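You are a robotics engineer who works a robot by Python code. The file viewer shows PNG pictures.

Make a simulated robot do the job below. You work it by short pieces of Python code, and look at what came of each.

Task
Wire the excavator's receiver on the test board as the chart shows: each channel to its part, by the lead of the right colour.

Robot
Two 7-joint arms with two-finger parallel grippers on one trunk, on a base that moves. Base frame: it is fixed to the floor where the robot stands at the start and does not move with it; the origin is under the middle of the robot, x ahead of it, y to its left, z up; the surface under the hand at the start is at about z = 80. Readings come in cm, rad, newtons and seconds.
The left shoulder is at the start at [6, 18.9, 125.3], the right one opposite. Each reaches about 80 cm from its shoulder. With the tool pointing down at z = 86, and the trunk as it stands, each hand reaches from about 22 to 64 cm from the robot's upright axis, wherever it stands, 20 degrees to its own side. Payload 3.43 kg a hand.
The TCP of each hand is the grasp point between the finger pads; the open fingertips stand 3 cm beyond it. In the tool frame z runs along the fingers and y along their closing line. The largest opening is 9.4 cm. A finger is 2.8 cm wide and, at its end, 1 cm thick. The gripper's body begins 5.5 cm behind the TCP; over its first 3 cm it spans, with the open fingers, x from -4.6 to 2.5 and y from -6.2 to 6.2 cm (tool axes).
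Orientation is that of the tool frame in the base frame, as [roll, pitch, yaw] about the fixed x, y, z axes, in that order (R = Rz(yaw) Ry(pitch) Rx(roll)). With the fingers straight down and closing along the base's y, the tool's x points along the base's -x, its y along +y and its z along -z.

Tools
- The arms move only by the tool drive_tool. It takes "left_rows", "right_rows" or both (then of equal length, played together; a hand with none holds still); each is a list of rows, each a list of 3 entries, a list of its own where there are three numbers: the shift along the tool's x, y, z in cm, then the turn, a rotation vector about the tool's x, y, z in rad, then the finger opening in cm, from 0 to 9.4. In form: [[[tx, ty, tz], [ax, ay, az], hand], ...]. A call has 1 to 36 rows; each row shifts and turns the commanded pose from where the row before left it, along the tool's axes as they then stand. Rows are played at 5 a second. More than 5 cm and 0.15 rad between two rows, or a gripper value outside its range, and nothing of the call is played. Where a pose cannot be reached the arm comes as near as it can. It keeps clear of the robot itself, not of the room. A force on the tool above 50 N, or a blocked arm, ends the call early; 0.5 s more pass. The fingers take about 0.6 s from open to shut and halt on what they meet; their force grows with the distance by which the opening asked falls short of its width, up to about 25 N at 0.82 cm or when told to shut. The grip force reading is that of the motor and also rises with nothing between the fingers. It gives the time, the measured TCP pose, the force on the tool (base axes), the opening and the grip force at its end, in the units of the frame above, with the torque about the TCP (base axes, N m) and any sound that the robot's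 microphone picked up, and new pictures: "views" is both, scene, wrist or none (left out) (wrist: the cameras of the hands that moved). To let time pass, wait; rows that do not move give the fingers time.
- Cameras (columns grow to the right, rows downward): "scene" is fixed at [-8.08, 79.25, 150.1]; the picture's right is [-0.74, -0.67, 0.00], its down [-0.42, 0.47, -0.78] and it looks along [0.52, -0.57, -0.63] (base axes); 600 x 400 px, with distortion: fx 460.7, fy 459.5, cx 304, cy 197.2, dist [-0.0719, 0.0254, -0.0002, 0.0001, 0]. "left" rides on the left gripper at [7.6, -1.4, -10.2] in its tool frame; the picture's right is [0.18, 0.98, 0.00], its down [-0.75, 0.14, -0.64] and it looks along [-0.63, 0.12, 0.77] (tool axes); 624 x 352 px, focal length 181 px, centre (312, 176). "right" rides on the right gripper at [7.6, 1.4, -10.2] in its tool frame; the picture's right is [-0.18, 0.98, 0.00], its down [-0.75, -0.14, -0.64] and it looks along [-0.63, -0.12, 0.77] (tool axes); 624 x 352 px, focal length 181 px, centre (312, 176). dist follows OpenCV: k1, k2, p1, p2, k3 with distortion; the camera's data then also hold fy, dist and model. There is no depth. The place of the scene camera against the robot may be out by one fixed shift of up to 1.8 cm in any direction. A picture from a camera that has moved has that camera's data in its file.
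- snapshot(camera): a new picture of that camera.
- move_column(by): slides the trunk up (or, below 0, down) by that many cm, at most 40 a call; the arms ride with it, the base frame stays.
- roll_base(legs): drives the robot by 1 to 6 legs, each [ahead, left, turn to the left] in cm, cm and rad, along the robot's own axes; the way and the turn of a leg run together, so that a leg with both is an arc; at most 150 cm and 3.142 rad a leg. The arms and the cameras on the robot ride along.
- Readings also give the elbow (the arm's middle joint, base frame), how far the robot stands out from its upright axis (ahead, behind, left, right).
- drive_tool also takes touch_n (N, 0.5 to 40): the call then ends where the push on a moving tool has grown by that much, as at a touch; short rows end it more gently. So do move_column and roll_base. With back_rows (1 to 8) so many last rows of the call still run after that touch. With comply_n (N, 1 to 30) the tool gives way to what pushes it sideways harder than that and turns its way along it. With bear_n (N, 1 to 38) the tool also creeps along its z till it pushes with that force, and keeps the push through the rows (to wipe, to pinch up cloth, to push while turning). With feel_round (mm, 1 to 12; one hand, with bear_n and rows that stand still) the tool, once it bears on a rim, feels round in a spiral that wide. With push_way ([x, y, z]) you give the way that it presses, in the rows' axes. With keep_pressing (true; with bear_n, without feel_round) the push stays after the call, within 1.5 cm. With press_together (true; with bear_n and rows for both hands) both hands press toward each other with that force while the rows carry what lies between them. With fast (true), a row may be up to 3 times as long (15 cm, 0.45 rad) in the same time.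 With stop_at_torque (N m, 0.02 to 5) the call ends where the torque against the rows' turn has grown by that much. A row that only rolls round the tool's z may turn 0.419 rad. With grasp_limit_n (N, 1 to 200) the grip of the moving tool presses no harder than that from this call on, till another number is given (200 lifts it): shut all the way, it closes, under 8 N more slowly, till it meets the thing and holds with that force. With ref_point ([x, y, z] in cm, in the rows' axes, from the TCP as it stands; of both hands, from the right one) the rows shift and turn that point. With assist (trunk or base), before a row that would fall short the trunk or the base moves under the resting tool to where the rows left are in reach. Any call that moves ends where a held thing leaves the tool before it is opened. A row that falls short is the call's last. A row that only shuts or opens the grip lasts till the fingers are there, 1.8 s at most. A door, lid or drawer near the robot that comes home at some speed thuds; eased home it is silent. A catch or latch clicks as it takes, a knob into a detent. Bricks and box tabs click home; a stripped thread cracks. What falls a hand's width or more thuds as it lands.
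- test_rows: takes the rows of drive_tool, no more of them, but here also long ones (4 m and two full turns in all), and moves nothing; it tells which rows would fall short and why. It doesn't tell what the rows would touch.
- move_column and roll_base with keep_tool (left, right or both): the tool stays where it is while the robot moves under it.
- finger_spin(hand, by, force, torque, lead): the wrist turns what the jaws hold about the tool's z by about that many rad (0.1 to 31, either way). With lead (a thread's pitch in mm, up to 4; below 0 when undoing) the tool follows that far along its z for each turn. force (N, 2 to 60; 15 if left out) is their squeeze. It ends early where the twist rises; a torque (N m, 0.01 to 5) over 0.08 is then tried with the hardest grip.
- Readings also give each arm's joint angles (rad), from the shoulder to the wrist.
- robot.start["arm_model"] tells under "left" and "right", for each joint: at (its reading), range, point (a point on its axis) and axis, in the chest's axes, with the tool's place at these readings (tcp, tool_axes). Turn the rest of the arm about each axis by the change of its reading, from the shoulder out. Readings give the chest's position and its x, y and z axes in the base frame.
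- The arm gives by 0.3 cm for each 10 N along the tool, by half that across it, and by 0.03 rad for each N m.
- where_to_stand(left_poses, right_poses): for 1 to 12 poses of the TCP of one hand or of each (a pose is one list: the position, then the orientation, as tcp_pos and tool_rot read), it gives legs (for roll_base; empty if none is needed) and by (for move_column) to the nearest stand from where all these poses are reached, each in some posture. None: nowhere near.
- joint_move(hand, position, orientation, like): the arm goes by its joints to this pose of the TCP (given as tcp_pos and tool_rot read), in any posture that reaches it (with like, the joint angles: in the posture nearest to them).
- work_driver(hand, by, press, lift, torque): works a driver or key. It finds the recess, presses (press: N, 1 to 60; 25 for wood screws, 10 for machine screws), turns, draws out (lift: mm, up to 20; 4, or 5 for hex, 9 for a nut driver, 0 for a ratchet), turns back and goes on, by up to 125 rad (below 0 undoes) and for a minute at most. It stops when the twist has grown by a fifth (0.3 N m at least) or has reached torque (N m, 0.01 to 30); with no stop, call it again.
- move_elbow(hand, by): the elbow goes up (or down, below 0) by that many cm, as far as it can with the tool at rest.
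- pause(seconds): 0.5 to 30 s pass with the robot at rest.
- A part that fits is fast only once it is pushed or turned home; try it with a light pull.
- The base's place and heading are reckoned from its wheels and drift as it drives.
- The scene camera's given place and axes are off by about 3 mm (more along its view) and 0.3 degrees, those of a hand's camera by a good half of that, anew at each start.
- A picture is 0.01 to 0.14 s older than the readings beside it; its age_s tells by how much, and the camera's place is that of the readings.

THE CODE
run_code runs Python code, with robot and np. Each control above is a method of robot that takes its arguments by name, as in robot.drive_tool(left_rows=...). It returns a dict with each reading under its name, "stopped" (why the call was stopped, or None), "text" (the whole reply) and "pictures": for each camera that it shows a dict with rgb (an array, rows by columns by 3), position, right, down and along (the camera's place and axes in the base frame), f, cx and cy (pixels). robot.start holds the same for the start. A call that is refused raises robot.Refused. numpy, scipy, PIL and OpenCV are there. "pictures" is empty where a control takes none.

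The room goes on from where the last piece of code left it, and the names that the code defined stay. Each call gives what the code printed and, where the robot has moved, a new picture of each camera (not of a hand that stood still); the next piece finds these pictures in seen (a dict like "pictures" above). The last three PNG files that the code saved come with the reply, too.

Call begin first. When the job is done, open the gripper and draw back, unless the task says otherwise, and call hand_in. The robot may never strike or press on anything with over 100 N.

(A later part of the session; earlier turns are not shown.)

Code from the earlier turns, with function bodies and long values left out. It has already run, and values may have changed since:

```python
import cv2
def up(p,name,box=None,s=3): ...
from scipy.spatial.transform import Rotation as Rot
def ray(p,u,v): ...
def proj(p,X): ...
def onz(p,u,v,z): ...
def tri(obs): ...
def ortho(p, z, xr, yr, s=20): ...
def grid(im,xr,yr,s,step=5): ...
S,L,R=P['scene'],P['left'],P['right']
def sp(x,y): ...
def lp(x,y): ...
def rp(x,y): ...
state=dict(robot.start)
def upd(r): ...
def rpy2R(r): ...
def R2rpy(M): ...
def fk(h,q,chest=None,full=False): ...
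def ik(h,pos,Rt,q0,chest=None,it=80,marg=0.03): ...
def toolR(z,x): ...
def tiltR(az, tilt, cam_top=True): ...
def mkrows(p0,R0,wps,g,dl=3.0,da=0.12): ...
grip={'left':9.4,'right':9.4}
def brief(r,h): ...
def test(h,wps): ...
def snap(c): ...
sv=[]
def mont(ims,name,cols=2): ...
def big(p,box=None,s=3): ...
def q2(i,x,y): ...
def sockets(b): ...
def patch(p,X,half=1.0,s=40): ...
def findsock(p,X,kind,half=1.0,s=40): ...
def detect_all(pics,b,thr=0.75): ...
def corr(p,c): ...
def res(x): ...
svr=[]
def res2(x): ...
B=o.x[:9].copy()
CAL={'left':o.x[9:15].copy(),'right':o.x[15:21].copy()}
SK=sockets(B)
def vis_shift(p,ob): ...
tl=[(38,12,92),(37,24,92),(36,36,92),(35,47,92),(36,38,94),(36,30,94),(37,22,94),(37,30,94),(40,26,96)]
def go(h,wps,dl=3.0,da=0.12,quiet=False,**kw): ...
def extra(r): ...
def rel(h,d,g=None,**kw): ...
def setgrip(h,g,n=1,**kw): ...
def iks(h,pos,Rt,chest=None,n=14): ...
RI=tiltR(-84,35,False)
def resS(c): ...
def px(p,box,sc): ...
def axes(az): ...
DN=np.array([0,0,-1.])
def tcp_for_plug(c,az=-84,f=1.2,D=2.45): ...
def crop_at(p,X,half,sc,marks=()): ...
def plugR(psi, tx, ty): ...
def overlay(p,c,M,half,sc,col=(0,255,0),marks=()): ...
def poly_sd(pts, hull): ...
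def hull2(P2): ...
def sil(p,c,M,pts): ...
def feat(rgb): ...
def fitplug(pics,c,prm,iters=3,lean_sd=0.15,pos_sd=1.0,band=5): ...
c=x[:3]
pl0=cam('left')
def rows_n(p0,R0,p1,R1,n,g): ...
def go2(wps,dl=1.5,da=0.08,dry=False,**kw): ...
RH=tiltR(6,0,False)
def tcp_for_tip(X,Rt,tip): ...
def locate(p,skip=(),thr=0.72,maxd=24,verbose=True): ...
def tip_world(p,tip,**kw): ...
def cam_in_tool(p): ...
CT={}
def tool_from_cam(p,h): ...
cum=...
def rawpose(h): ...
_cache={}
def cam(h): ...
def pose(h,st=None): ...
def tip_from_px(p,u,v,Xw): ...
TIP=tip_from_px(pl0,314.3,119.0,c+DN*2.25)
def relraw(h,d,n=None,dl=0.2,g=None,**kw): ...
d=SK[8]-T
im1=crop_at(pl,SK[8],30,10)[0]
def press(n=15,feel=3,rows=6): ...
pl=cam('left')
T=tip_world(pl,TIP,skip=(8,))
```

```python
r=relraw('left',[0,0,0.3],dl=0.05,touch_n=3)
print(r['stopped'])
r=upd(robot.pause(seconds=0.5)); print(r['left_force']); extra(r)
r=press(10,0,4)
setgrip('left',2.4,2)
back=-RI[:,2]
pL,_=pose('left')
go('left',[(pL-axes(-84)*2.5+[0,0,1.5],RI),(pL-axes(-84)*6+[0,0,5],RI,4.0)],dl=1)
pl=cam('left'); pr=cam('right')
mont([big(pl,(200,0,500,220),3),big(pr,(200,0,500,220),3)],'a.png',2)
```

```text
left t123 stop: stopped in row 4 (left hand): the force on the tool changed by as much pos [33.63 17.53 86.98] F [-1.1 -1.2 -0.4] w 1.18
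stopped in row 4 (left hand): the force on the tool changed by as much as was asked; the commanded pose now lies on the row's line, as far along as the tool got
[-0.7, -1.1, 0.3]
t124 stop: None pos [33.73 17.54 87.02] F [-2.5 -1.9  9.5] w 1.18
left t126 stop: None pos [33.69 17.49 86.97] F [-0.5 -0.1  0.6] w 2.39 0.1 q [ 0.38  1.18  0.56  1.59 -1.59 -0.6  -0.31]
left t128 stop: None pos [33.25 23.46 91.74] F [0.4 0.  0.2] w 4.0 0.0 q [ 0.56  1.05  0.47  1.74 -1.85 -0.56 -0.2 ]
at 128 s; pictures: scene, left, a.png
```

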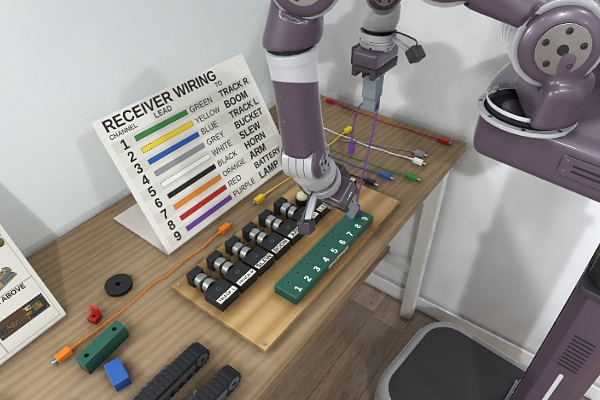

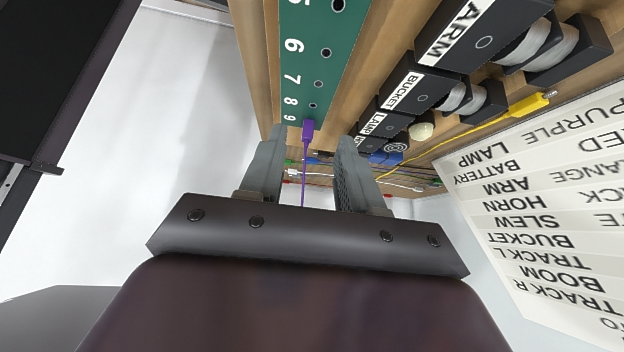

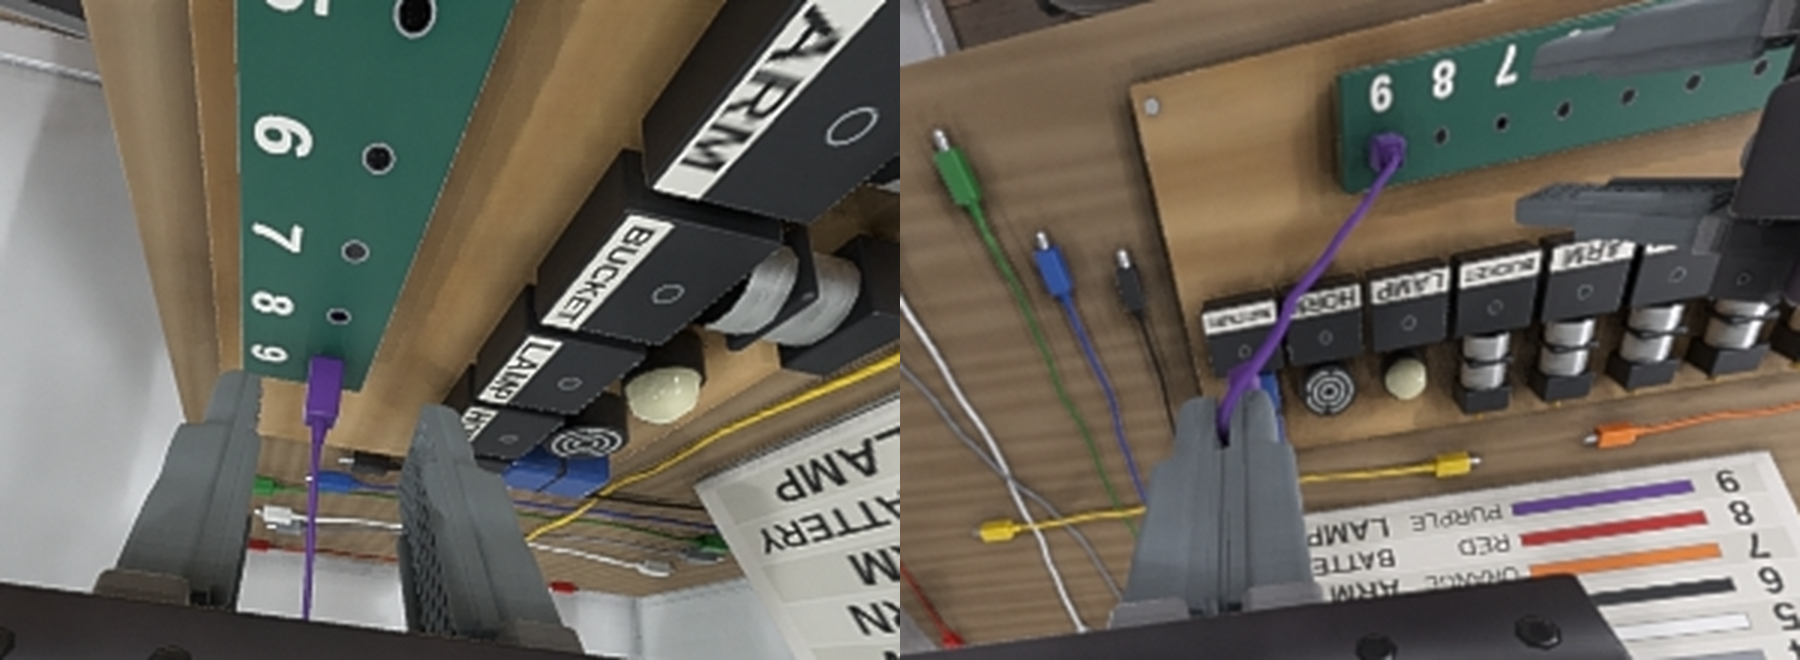

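```python
s=cam('scene')
go2([(([44,24,93.5],RI),([41,13,106.5],RH))],dl=1)
upd(robot.pause(seconds=2))
pl=cam('left'); pr=cam('right'); s2=cam('scene')
g=pose('right')[0]+[3.5,0.5,-15.5]
ims=[crop_at(p,g,h_,s_,[g]) for p,h_,s_ in((pl,50,5),(pr,25,10),(s2,25,10))]
mont([i[0] for i in ims],'a.png',3)
```

```text
left t131 stop: None pos [44.27 23.94 93.59] F [ 0.  -0.6 -1. ] w 4.0 0.1 q [ 0.42  1.19  0.2   1.53 -2.15 -0.7   0.33]
right t131 stop: None pos [ 41.06  13.23 106.41] F [ 0.3 -0.5 -0.3] w 0.24 25.1 q [-0.74  0.77  0.37  1.29 -0.    0.7   0.64]
at 133 s; pictures: scene, right, left, a.png
```

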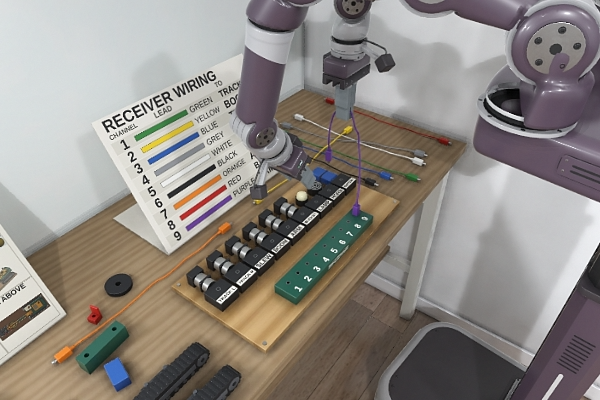

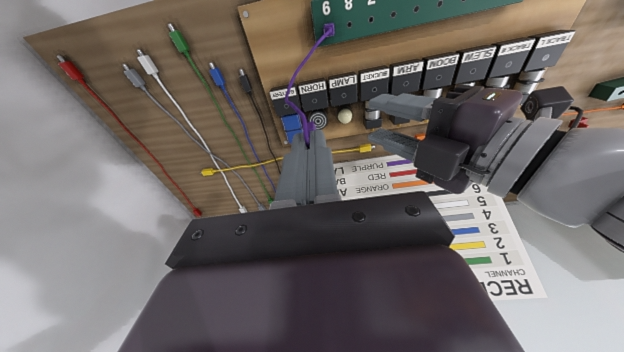

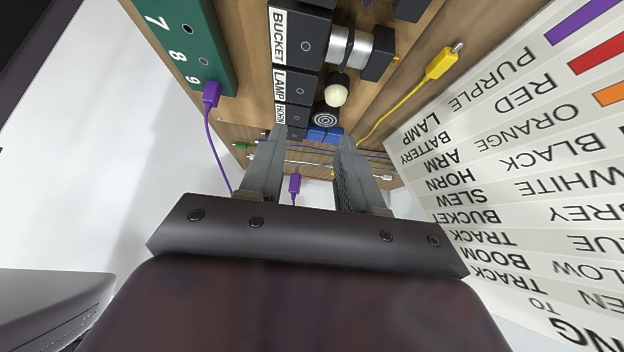

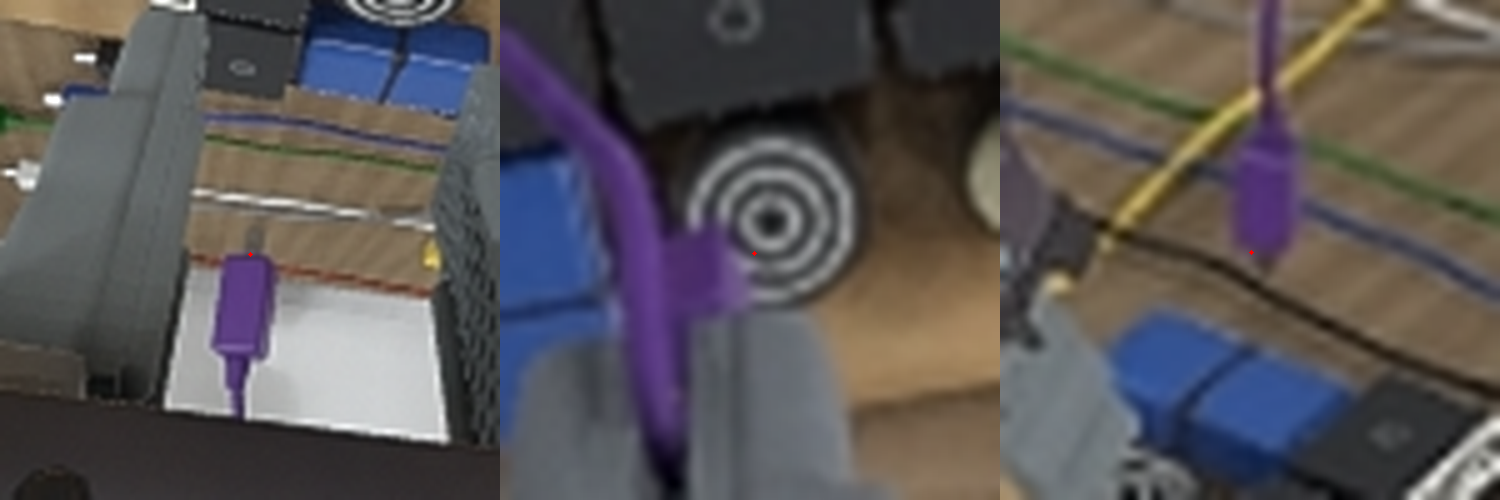

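```python
c,e=tri([ims[0][1](245,305),ims[2][1](265,197)]); print(c,e)
def bestfit(pics,c,psis=(6,-24,36),**kw):
    out=[fitplug(pics,c,[p_,0,0],**kw) for p_ in psis]; out.sort(key=lambda a:a[1])
    for x,cst in out: print('  fit',x[:4],np.degrees(x[4:]),round(cst,1))
    return out[0][0]
x=bestfit([pl,s2],c); c=x[:3]
ov=[overlay(p,c,plugR(*x[3:]),h_,s_)[0] for p,h_,s_ in((pl,21,10),(pr,14,15),(s2,14,15))]
go('left',[(tcp_for_plug(c)-axes(-84)*3.5,RI,4.0)],dl=1.5)
pl2=cam('left'); pr=cam('right')
x=bestfit([pl,pl2,s2],c); 
ov+=[overlay(p,x[:3],plugR(*x[3:]),h_,s_)[0] for p,h_,s_ in((pl2,21,10),)]
mont(ov,'a.png',4)
```

```text
[44.61 13.02 92.11] [array([-0. , -0.1]), array([ 0. , -0.1])]
  fit [44.62 12.94 92.17 15.11] [-0.72  1.04] 6.3
  fit [44.58 12.96 92.19  2.4 ] [-0.46  1.75] 7.2
  fit [44.58 12.96 92.19  2.29] [-0.48  1.75] 7.3
left t134 stop: None pos [44.34 17.53 94.76] F [-0.3  0.1 -0.5] w 4.0 0.1 q [ 0.28  1.11  0.26  1.61 -1.96 -0.66  0.27]
  fit [44.67 12.79 92.17 17.38] [-4.42  0.07] 11.2
  fit [44.62 12.86 92.21  3.45] [-1.69  1.67] 12.0
  fit [44.62 12.86 92.21  3.39] [-1.69  1.67] 12.1
at 134 s; pictures: scene, left, a.png
```

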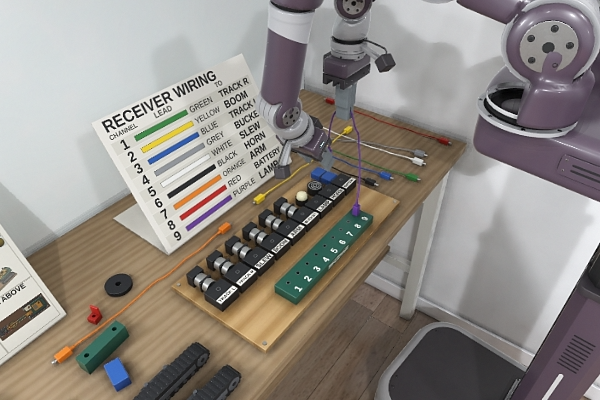

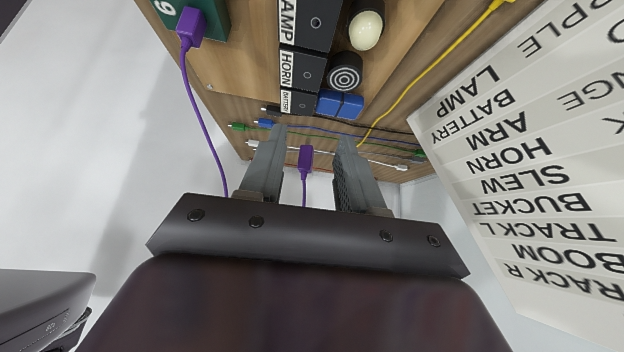

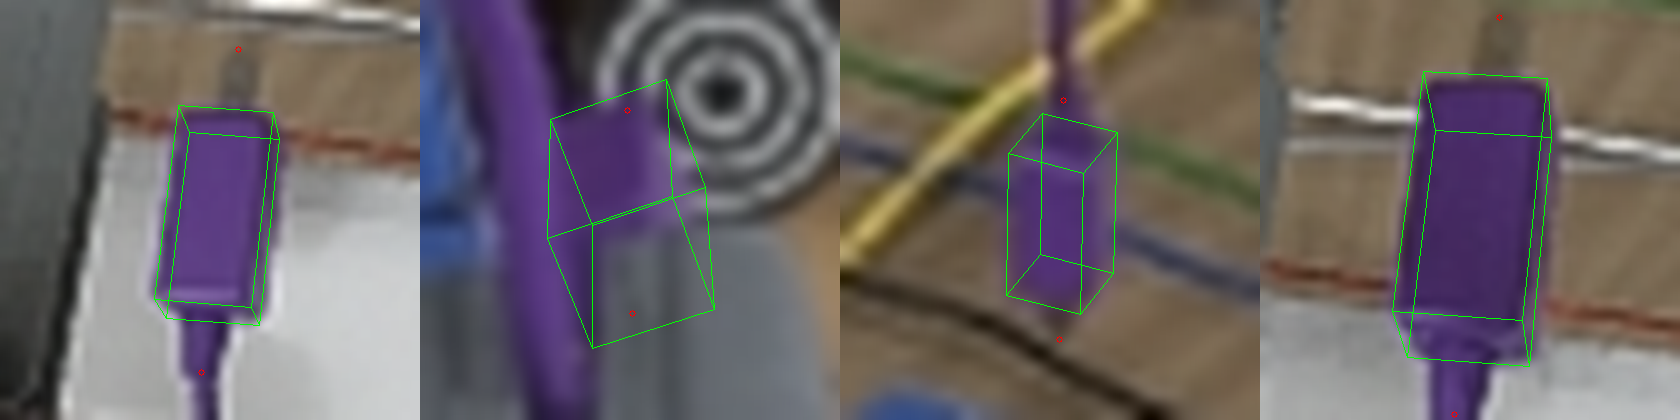

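```python
def grasp_plug(c,Rt=None,az=-84,w=3.0):
    Rt=RI if Rt is None else Rt
    tgt=tcp_for_plug(c,az)
    go('left',[(tgt,Rt,w)],dl=1,quiet=True)
    d=tgt-pose('left')[0]
    if np.linalg.norm(d)>0.3: relraw('left',d*0.8,n=1)
    p0=cam('left')
    setgrip('left',1.9); setgrip('left',0,2)
    p1=cam('left'); return p0,p1
c=np.array([44.63,12.9,92.2])
pl0,pl=grasp_plug(c)
BOX=(284,100,344,180)
def pinview(ps,name='a.png',sc=8):
    ims=[]
    for p in ps:
        im=big(p,BOX,sc)
        for u in range(BOX[0]+6,BOX[2],10): cv2.line(im,(int((u-BOX[0]+.5)*sc),0),(int((u-BOX[0]+.5)*sc),8),(255,255,0),1)
        ims.append(im)
    mont(ims,name,len(ims))
def pinpx(x,y,sc=8): return BOX[0]+(x%((BOX[2]-BOX[0])*sc)+.5)/sc-.5,BOX[1]+(y+.5)/sc-.5
print(proj(pl0,c+DN*2.25))
pinview([pl0,pl])
```

```text
left t136 stop: None pos [44.33 14.13 94.37] F [-0.2 -0.2  0.3] w 1.91 0.1 q [ 0.18  1.09  0.29  1.61 -1.84 -0.64  0.24]
left t137 stop: None pos [44.33 14.11 94.4 ] F [-0.2 -0.6 -0.6] w 1.2 24.6 q [ 0.18  1.09  0.29  1.62 -1.83 -0.63  0.22]
[314.88 121.77]
at 137 s; pictures: scene, left, a.png
```

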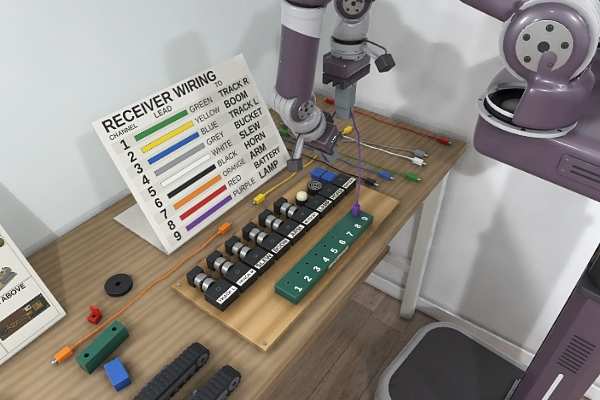

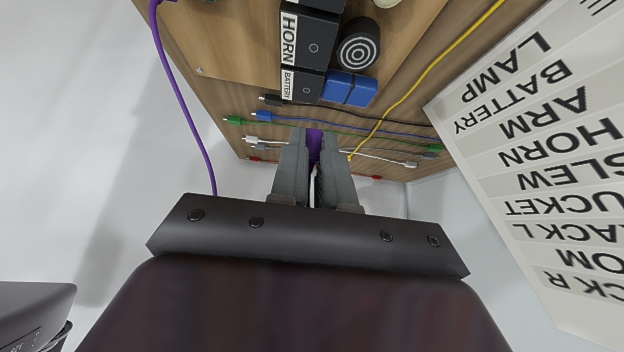

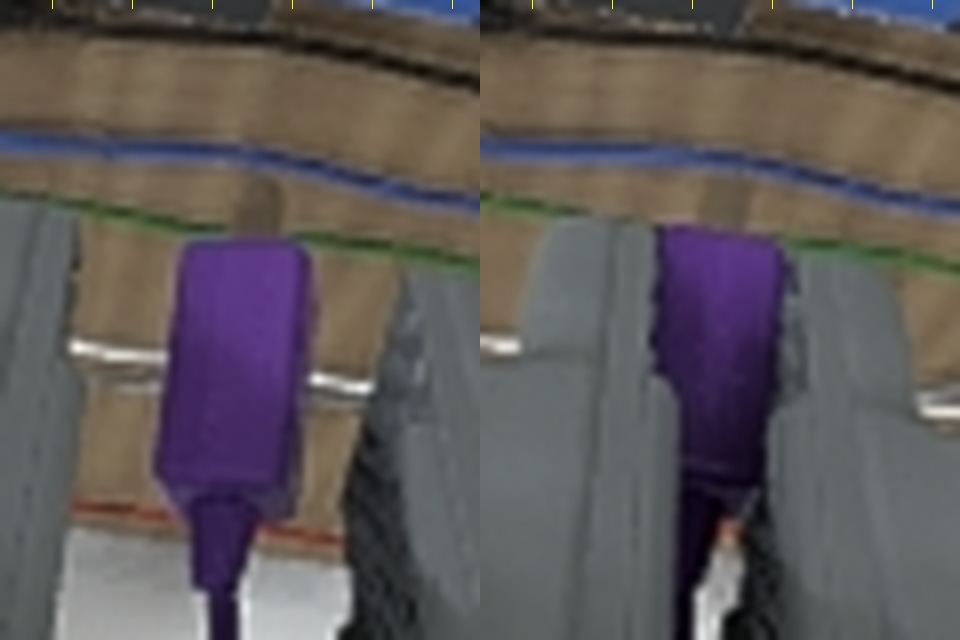

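```python
TIP=tip_from_px(pl0,*pinpx(730,168),c+DN*2.25); print(TIP)
def hover(i,hold,Rt=None,skip=(),Rh=None):
    Rt=RI if Rt is None else Rt; Rh=RH if Rh is None else Rh
    w=[((tcp_for_tip(SK[i]+[0,0,1.6],Rt,TIP),Rt),None if hold is None else (np.array(hold,float),Rh))]
    if not go2(w,dry=True): return
    go2(w,dl=1)
    return align(i,skip)
def align(i,skip=(),h=0.5):
    p=cam('left'); T=tip_world(p,TIP,skip=skip); d=SK[i]+[0,0,h+0.2]-T
    relraw('left',d,dl=0.5)
    p=cam('left'); T=tip_world(p,TIP,skip=skip); d=SK[i]-T; print('left to go',d)
    pL,RL=p['tcp']
    mont([crop_at(p,SK[i],30,10,[pL+RL@TIP])[0]],'a.png',1)
    return d
done=[8]
d=hover(15,[40.5,12.5,97.5],skip=done)
```

```text
[1.69 0.06 4.31]
6 every row is in reach
left t139 stop: None pos [42.96 19.68 89.39] F [ 0.3  0.4 -0.8] w 1.2 24.5 q [ 0.34  1.25  0.28  1.49 -1.96 -0.64  0.2 ]
right t139 stop: None pos [40.49 12.7  97.57] F [ 0.4 -0.2 -0.2] w 0.24 24.1 q [-0.74  0.96  0.42  1.2  -0.    0.55  0.64]
 seen [(7, 0.85), (14, 0.87), (15, 0.86)] rms 0.11
 tip by readings [43.08 18.66 85.01] by picture [43.05 18.76 84.86]
left t140 stop: None pos [42.8  19.74 88.61] F [-0.4  0.4  0.6] w 1.2
 seen [(7, 0.78), (14, 0.88), (15, 0.87)] rms 0.05
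 tip by readings [42.97 18.67 84.11] by picture [42.94 18.77 83.97]
left to go [ 0.09 -0.   -0.8 ]
at 140 s; pictures: scene, right, left, a.png
```

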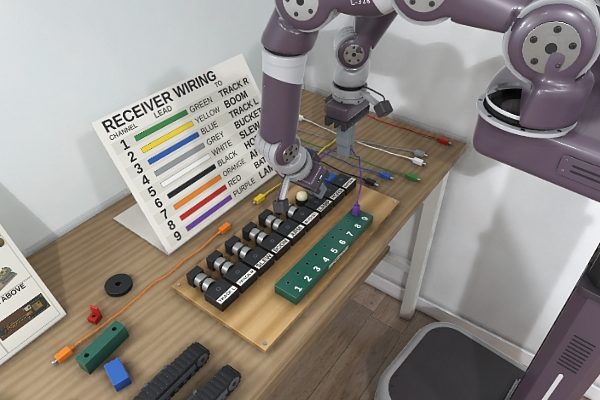

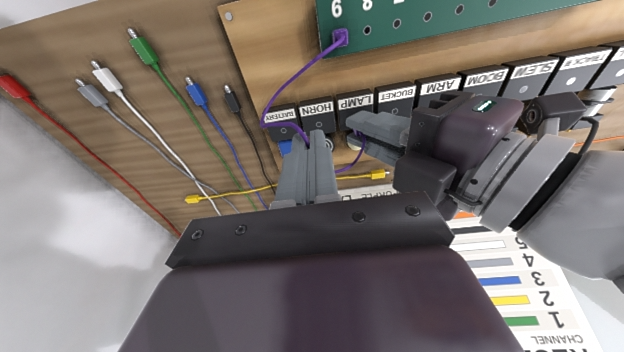

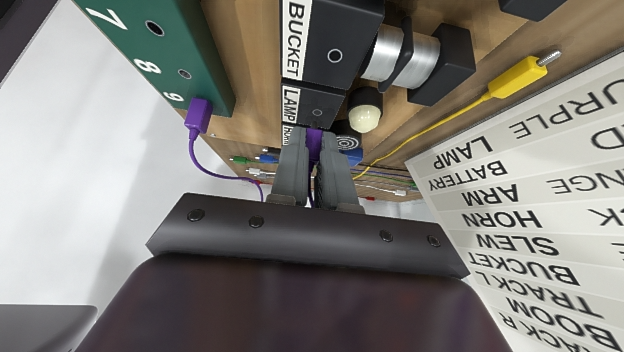

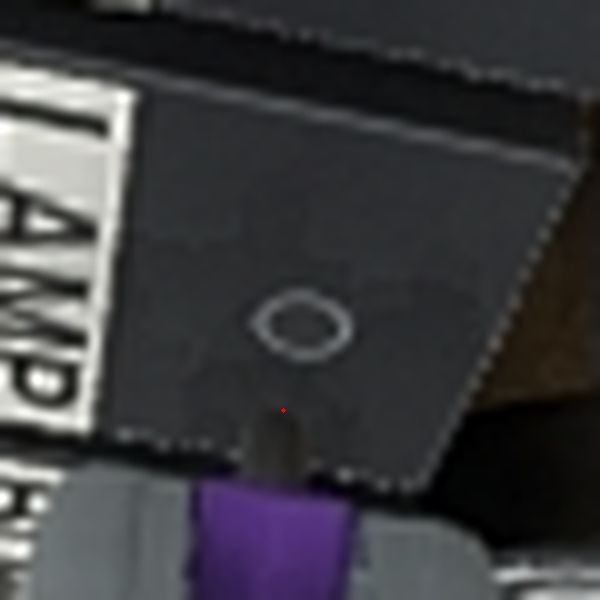

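```python
def touchdown(i,d,skip=()):
    relraw('left',[d[0],d[1],0],n=1)
    relraw('left',[0,0,d[2]-1.3],dl=0.1,touch_n=3)
    p=cam('left'); T=tip_world(p,TIP,skip=tuple(skip)+(i,)); print('socket - tip',SK[i]-T)
    pL,RL=p['tcp']
    return crop_at(p,SK[i],24,12,[pL+RL@TIP])[0],SK[i]-T
im,d=touchdown(15,d,done); mont([im],'a.png',1)
```

```text
left t140 stop: None pos [43.01 19.62 88.56] F [ 0.3 -0.6  0.4] w 1.2
left t143 stop: stopped in row 12 (left hand): the force on the tool changed by as muc pos [42.98 19.85 87.63] F [-0.9  2.4 -0.2] w 1.2
 seen [(6, 0.92), (14, 0.88)] rms 0.01
 tip by readings [43.12 18.8  83.12] by picture [43.02 18.87 83.03]
socket - tip [ 0.01 -0.1   0.13]
at 143 s; pictures: scene, left, a.png
```

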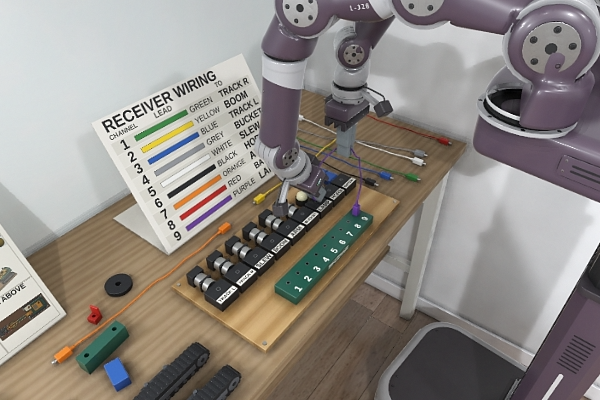

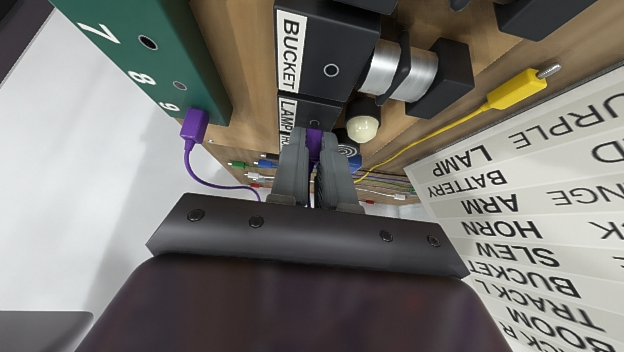

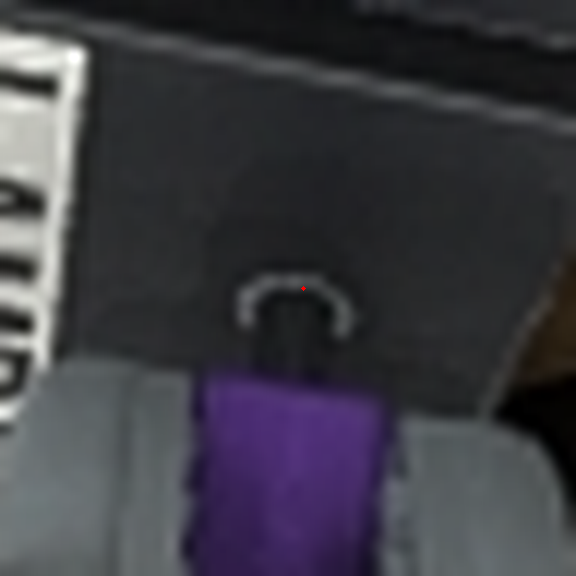

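```python
def seat(i,skip=(),az=-84,w=2.4):
    r=press(15,3); snapd='snap' in r['text']
    p=cam('left'); T=tip_world(p,TIP,skip=tuple(skip)+(i,)); print('socket - tip',SK[i]-T)
    im=crop_at(p,SK[i],24,12)[0]
    if not snapd: print('NO SNAP'); return im,False
    r=relraw('left',[0,0,0.3],dl=0.05,touch_n=3)
    if not r['stopped']: print('PULL DID NOT HOLD'); return im,False
    press(10,0,4)
    setgrip('left',w,2)
    pL,RL=pose('left')
    go('left',[(pL-axes(az)*2.5+[0,0,1.5],RL),(pL-axes(az)*6+[0,0,5],RL,4.0)],dl=1,quiet=True)
    return im,True
im,ok=seat(15,done)
pl=cam('left'); pr=cam('right')
mont([im,big(pr,(200,0,500,200),2.88)],'a.png',2)
```

```text
t147 stop: stopped in row 6 (left hand): it sank and bears again, or is held from two sides; the commanded pose is now the measured one pos [42.97 19.89 86.8 ] F [-1.1 -0.7  1.1] w 1.2
   >> ['the left tool went since the first touch: [-0.01, 0.11, -0.69]', 'heard: snap']
 seen [(6, 0.92), (7, 0.81), (14, 0.88)] rms 0.08
 tip by readings [43.13 18.7  82.33] by picture [43.01 18.9  82.23]
socket - tip [ 0.02 -0.13  0.93]
left t148 stop: stopped in row 6 (left hand): the force on the tool changed by as much pos [42.97 19.89 86.8 ] F [-1.  -0.9  0.3] w 1.2
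t149 stop: None pos [42.97 19.9  86.79] F [-4.6  0.4  9.8] w 1.2
left t151 stop: None pos [43.1  19.99 86.63] F [-0.3 -0.3  0.2] w 2.39 0.0 q [ 0.35  1.36  0.26  1.39 -1.99 -0.68  0.21]
at 153 s; pictures: scene, left, a.png
```

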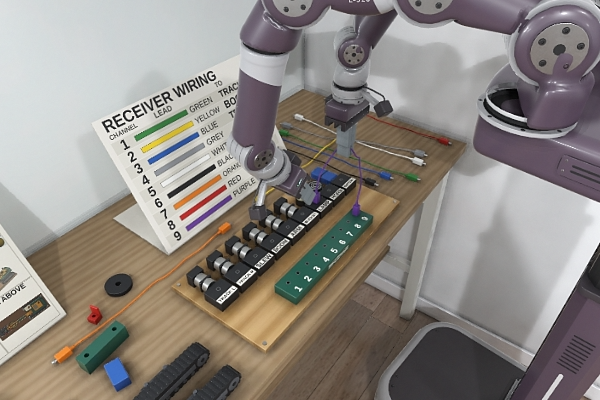

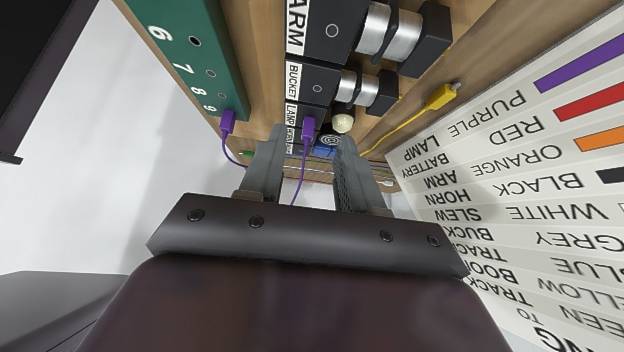

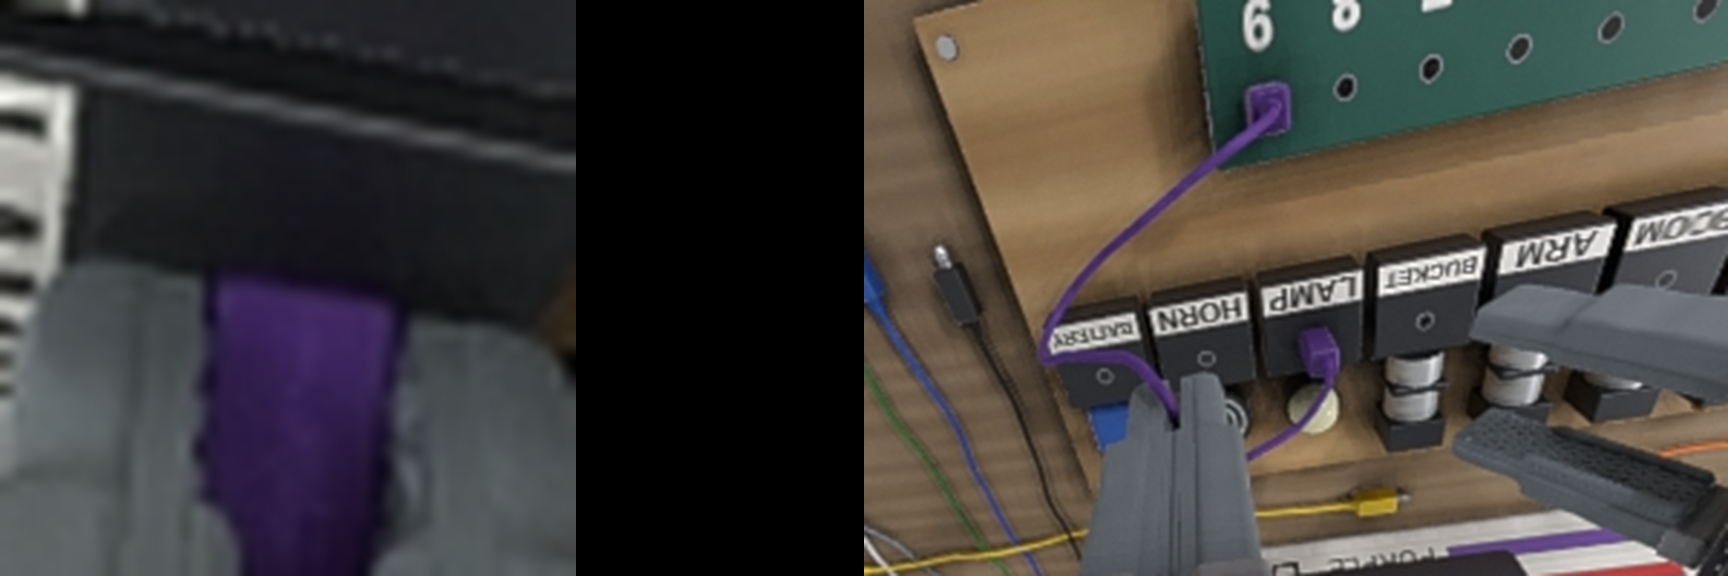

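```python
go('left',[([40,34,97],RI)],quiet=True)
go('right',[([37.8,12.3,89.5],tiltR(50,0,False))],dl=1)
setgrip('right',2.5,3)
go('right',[([37.8,12.3,99],tiltR(50,0,False)),([42,10,100],RH,6)],dl=2)
pr=cam('right'); s=cam('scene')
mont([big(pr,(150,0,500,200),2.6),big(s,(250,130,430,250),4.33)],'a.png',2)
```

```text
right t156 stop: None pos [37.6  12.2  89.42] F [-0.8 -0.3 -0.6] w 0.24 25.3 q [-0.78  1.13  0.47  1.13 -0.01  0.41 -0.09]
right t162 stop: None pos [37.62 12.23 89.43] F [-0.3 -1.1 -0.1] w 2.52 0.0 q [-0.78  1.14  0.47  1.13 -0.01  0.41 -0.09]
right t165 stop: None pos [42.13 10.15 99.83] F [ 0.  -0.6 -0.8] w 6.03 0.0 q [-0.67  0.88  0.43  1.26  0.    0.57  0.57]
at 165 s; pictures: scene, right, left, a.png
```

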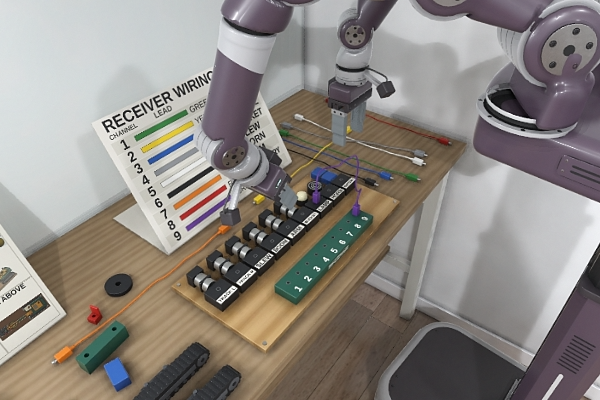

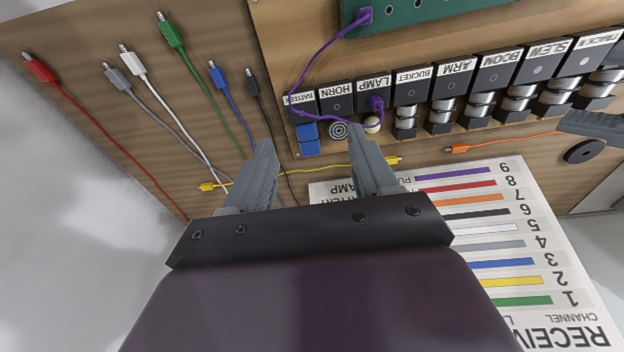

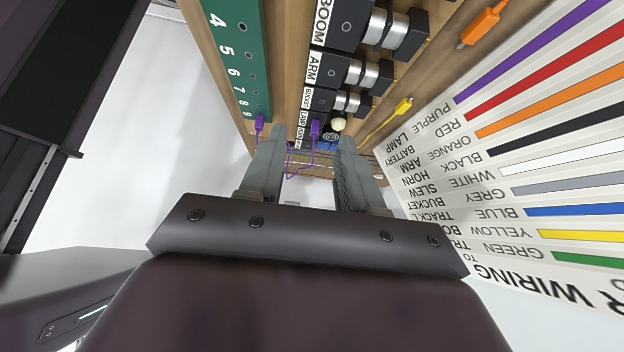

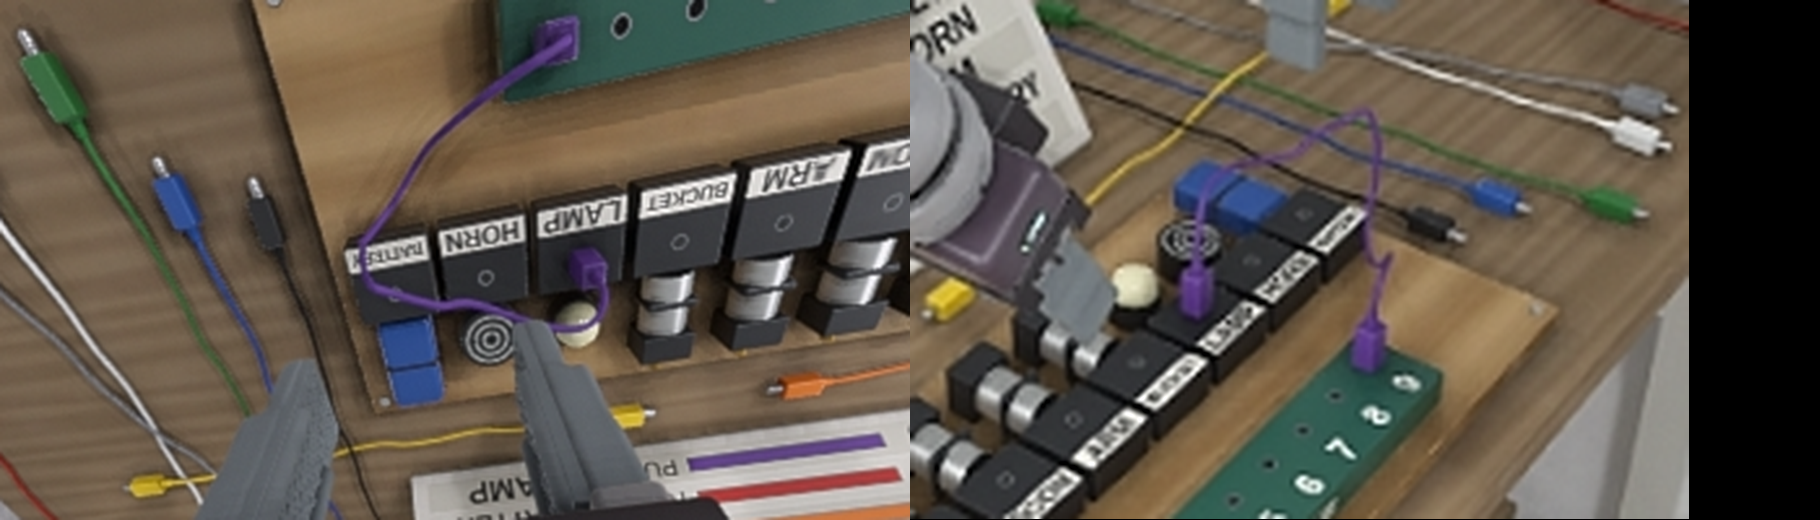

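```python
a=px(pr,(150,0),2.6); b=px(s,(250,130),4.33)
polyS=[(1370,315),(1378,290),(1388,255),(1380,268),(1366,230),(1374,190),(1378,140),(1370,113),(1340,122),(1300,145),(1260,160),(1215,172),(1200,200),(1196,260)]
def dense(poly,n=20): 
    poly=np.array(poly,float); return np.concatenate([np.linspace(poly[i],poly[i+1],n) for i in range(len(poly)-1)])
dS=dense(polyS)
for q_ in [(520,68),(430,142),(385,215),(365,255),(400,292),(470,305),(560,330),(600,310)]:
    best=min((np.abs(np.array(tri([a(*q_),b(u-910,v)])[1])).sum(),u,v) for u,v in dS)
    print(q_,best,tri([a(*q_),b(best[1]-910,best[2])])[0])
```

```text
(520, 68) (np.float64(0.2), np.float64(1387.4736842105262), np.float64(256.8421052631579)) [34.64 14.13 88.45]
(430, 142) (np.float64(0.0), np.float64(1381.157894736842), np.float64(278.94736842105266)) [37.03 10.85 83.85]
(385, 215) (np.float64(0.0), np.float64(1366.7368421052631), np.float64(232.0)) [39.85  8.41 84.14]
(365, 255) (np.float64(0.0), np.float64(1377.578947368421), np.float64(138.57894736842104)) [40.04  7.92 89.91]
(400, 292) (np.float64(0.0), np.float64(1346.3157894736842), np.float64(120.10526315789474)) [41.17  9.28 91.24]
(470, 305) (np.float64(0.0), np.float64(1295.7894736842106), np.float64(146.57894736842104)) [42.2  12.11 90.53]
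(560, 330) (np.float64(0.0), np.float64(1224.4736842105262), np.float64(169.4736842105263)) [43.67 16.04 90.44]
(600, 310) (np.float64(0.1), np.float64(1199.157894736842), np.float64(212.6315789473684)) [43.51 18.16 88.97]
at 165 s; pictures: none, as the robot has not moved
```

```python
p1=corr(sv[8],CAL['left']); p2=corr(svr[1],CAL['right']); p3=corr(S,CAL['scene'])
mont([big(p1,(0,200,160,300),5),big(p2,(40,220,200,320),5),big(p3,(250,20,410,120),5),big(corr(R,CAL['right']),(200,0,360,100),5)],'a.png',2)
```

```text
at 165 s; pictures: a.png
```

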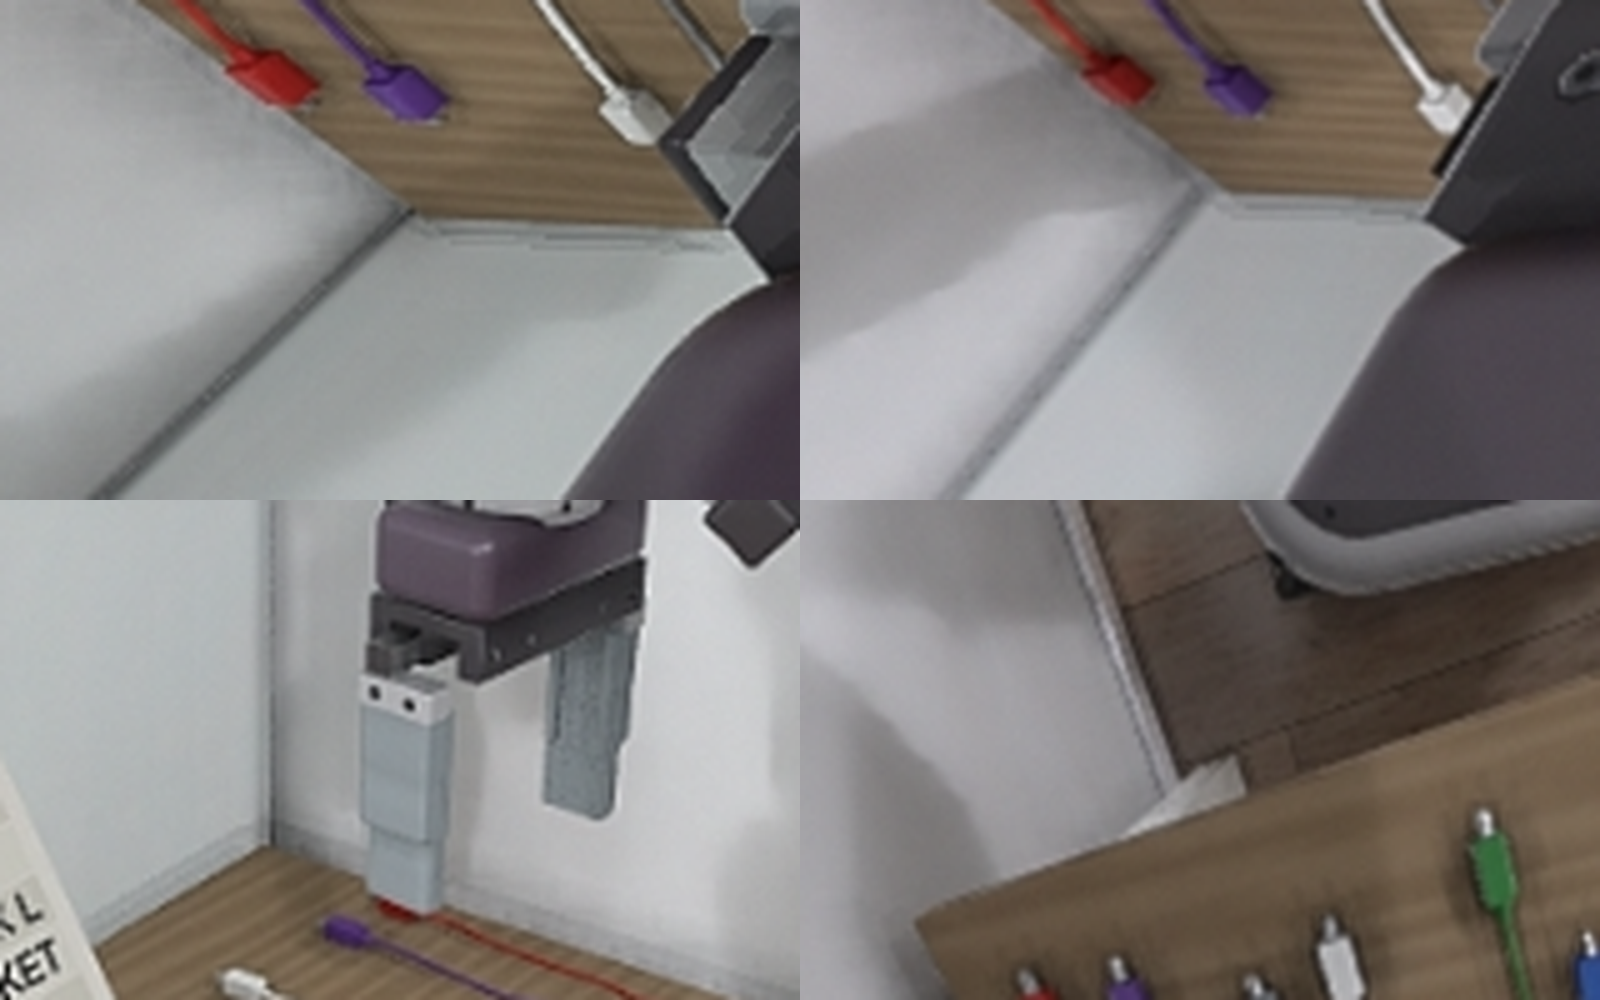

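```python
A_=[];b_=[]
for f,pts in ((px(p1,(0,200),5),[(400,218),(105,497)]),(px(p2,(40,220),5),[(400,195),(160,497)]),(px(p3,(250,20),5),[(273,330),(273,10)])):
    for q_ in pts:
        o_,d_=ray(*f(*q_)); n_=np.array([-d_[1],d_[0]]); n_/=np.linalg.norm(n_); A_.append(n_); b_.append(n_@o_[:2])
cor=np.linalg.lstsq(np.array(A_),np.array(b_),rcond=None); print(cor[0],np.array(A_)@cor[0]-b_)
print('table corner',onz(*px(p1,(0,200),5)(425,220),80),onz(*px(p2,(40,220),5)(425,192),80),onz(*px(p3,(250,20),5)(265,347),80))
wall=lambda x: cor[0][1]+(x-cor[0][0])*np.tan(B[3])
print([(x_,round(wall(x_),1)) for x_ in (36,50,60)])
```

```text
[ 88.65 -28.02] [ 0.01  0.01  0.11 -0.11  0.05 -0.06]
table corner [ 88.29 -26.52  80.  ] [ 87.43 -26.14  80.  ] [ 88.1  -26.68  80.  ]
[(36, np.float64(-33.5)), (50, np.float64(-32.0)), (60, np.float64(-31.0))]
at 165 s; pictures: none, as the robot has not moved
```

```python
go('right',[([48,-12,99],RH,9.2),([50.5,-23.2,92],RH)],dl=2.5,quiet=True)
go('right',[([50.5,-23.2,84.3],RH)],dl=1,touch_n=5)
pr=cam('right')
xr=(42,60);yr=(-33,-13)
mont([big(pr,(200,0,440,190),3),grid(ortho(pr,80.2,xr,yr,31),xr,yr,31,2)],'a.png',2)
```

```text
right t172 stop: None pos [ 50.73 -22.93  84.44] F [ 0.  -0.1 -0.9] w 9.24 0.0 q [ 0.09  1.32  0.43  0.96  0.    0.42 -0.2 ]
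at 172 s; pictures: scene, right, a.png
```

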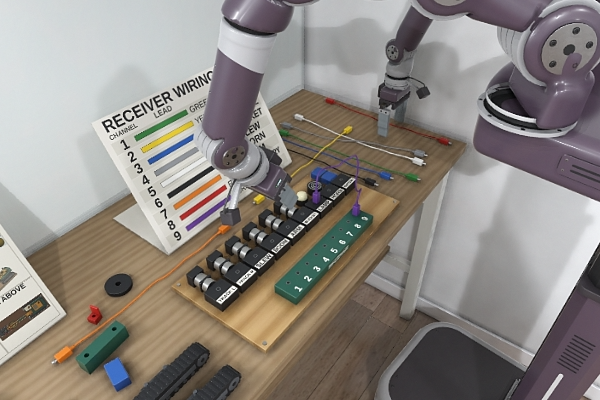

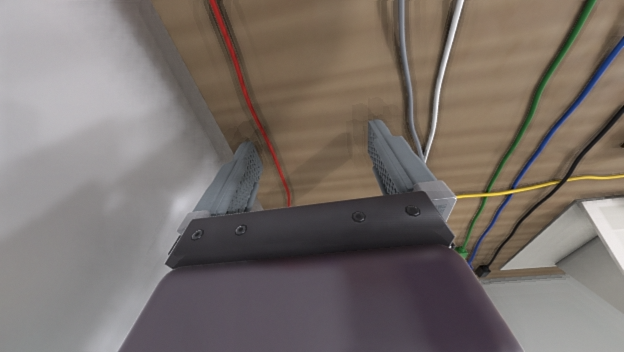

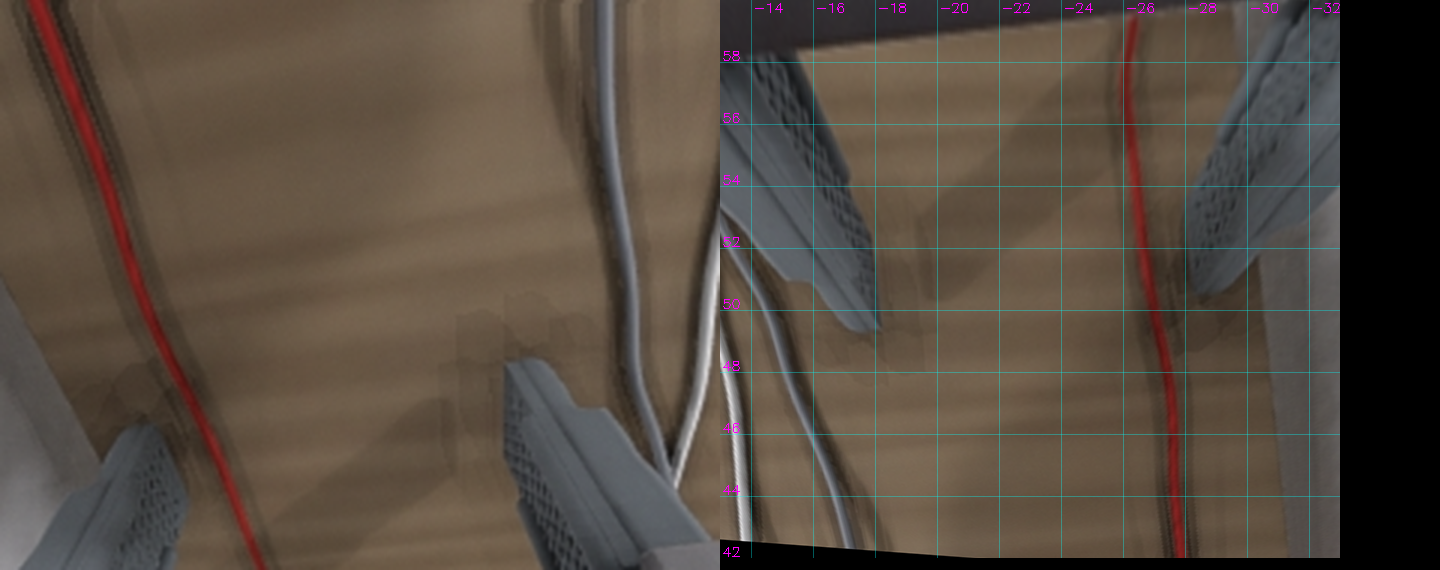

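```python
relraw('right',[0,-0.3,0],n=1)
relraw('right',[0,0,-2],dl=0.2,touch_n=3)
relraw('right',[0,0,0.08])
r=upd(robot.drive_tool(right_rows=[[[0,0,0],[0,0,0],float(g_)] for g_ in np.linspace(8.6,1.4,10)])); grip['right']=1.4
pr0=cam('right')
setgrip('right',0,2)
go('right',[(pose('right')[0]+[0,1.5,4],RH)],dl=1)
pr=cam('right')
mont([big(pr0,(200,0,440,190),3),big(pr,(200,0,440,190),3)],'a.png',2)
```

```text
right t172 stop: None pos [ 50.86 -23.39  84.52] F [ 1.2 -0.4  0.1] w 9.24
right t175 stop: stopped in row 9 (right hand): the force on the tool changed by as muc pos [ 50.94 -23.19  82.94] F [-0.5  0.  -0.2] w 9.24
right t175 stop: None pos [ 51.07 -23.27  83.19] F [-0.5  0.4  0.3] w 9.24
right t180 stop: None pos [ 50.83 -23.26  83.25] F [-0.2 -0.1  0.6] w 0.26 24.7 q [ 0.1   1.38  0.41  0.92  0.01  0.43 -0.21]
right t182 stop: None pos [ 50.79 -21.81  87.05] F [-0.3  0.   0.3] w 0.26 24.9 q [ 0.07  1.23  0.46  1.03  0.01  0.42 -0.18]
at 182 s; pictures: scene, right, a.png
```

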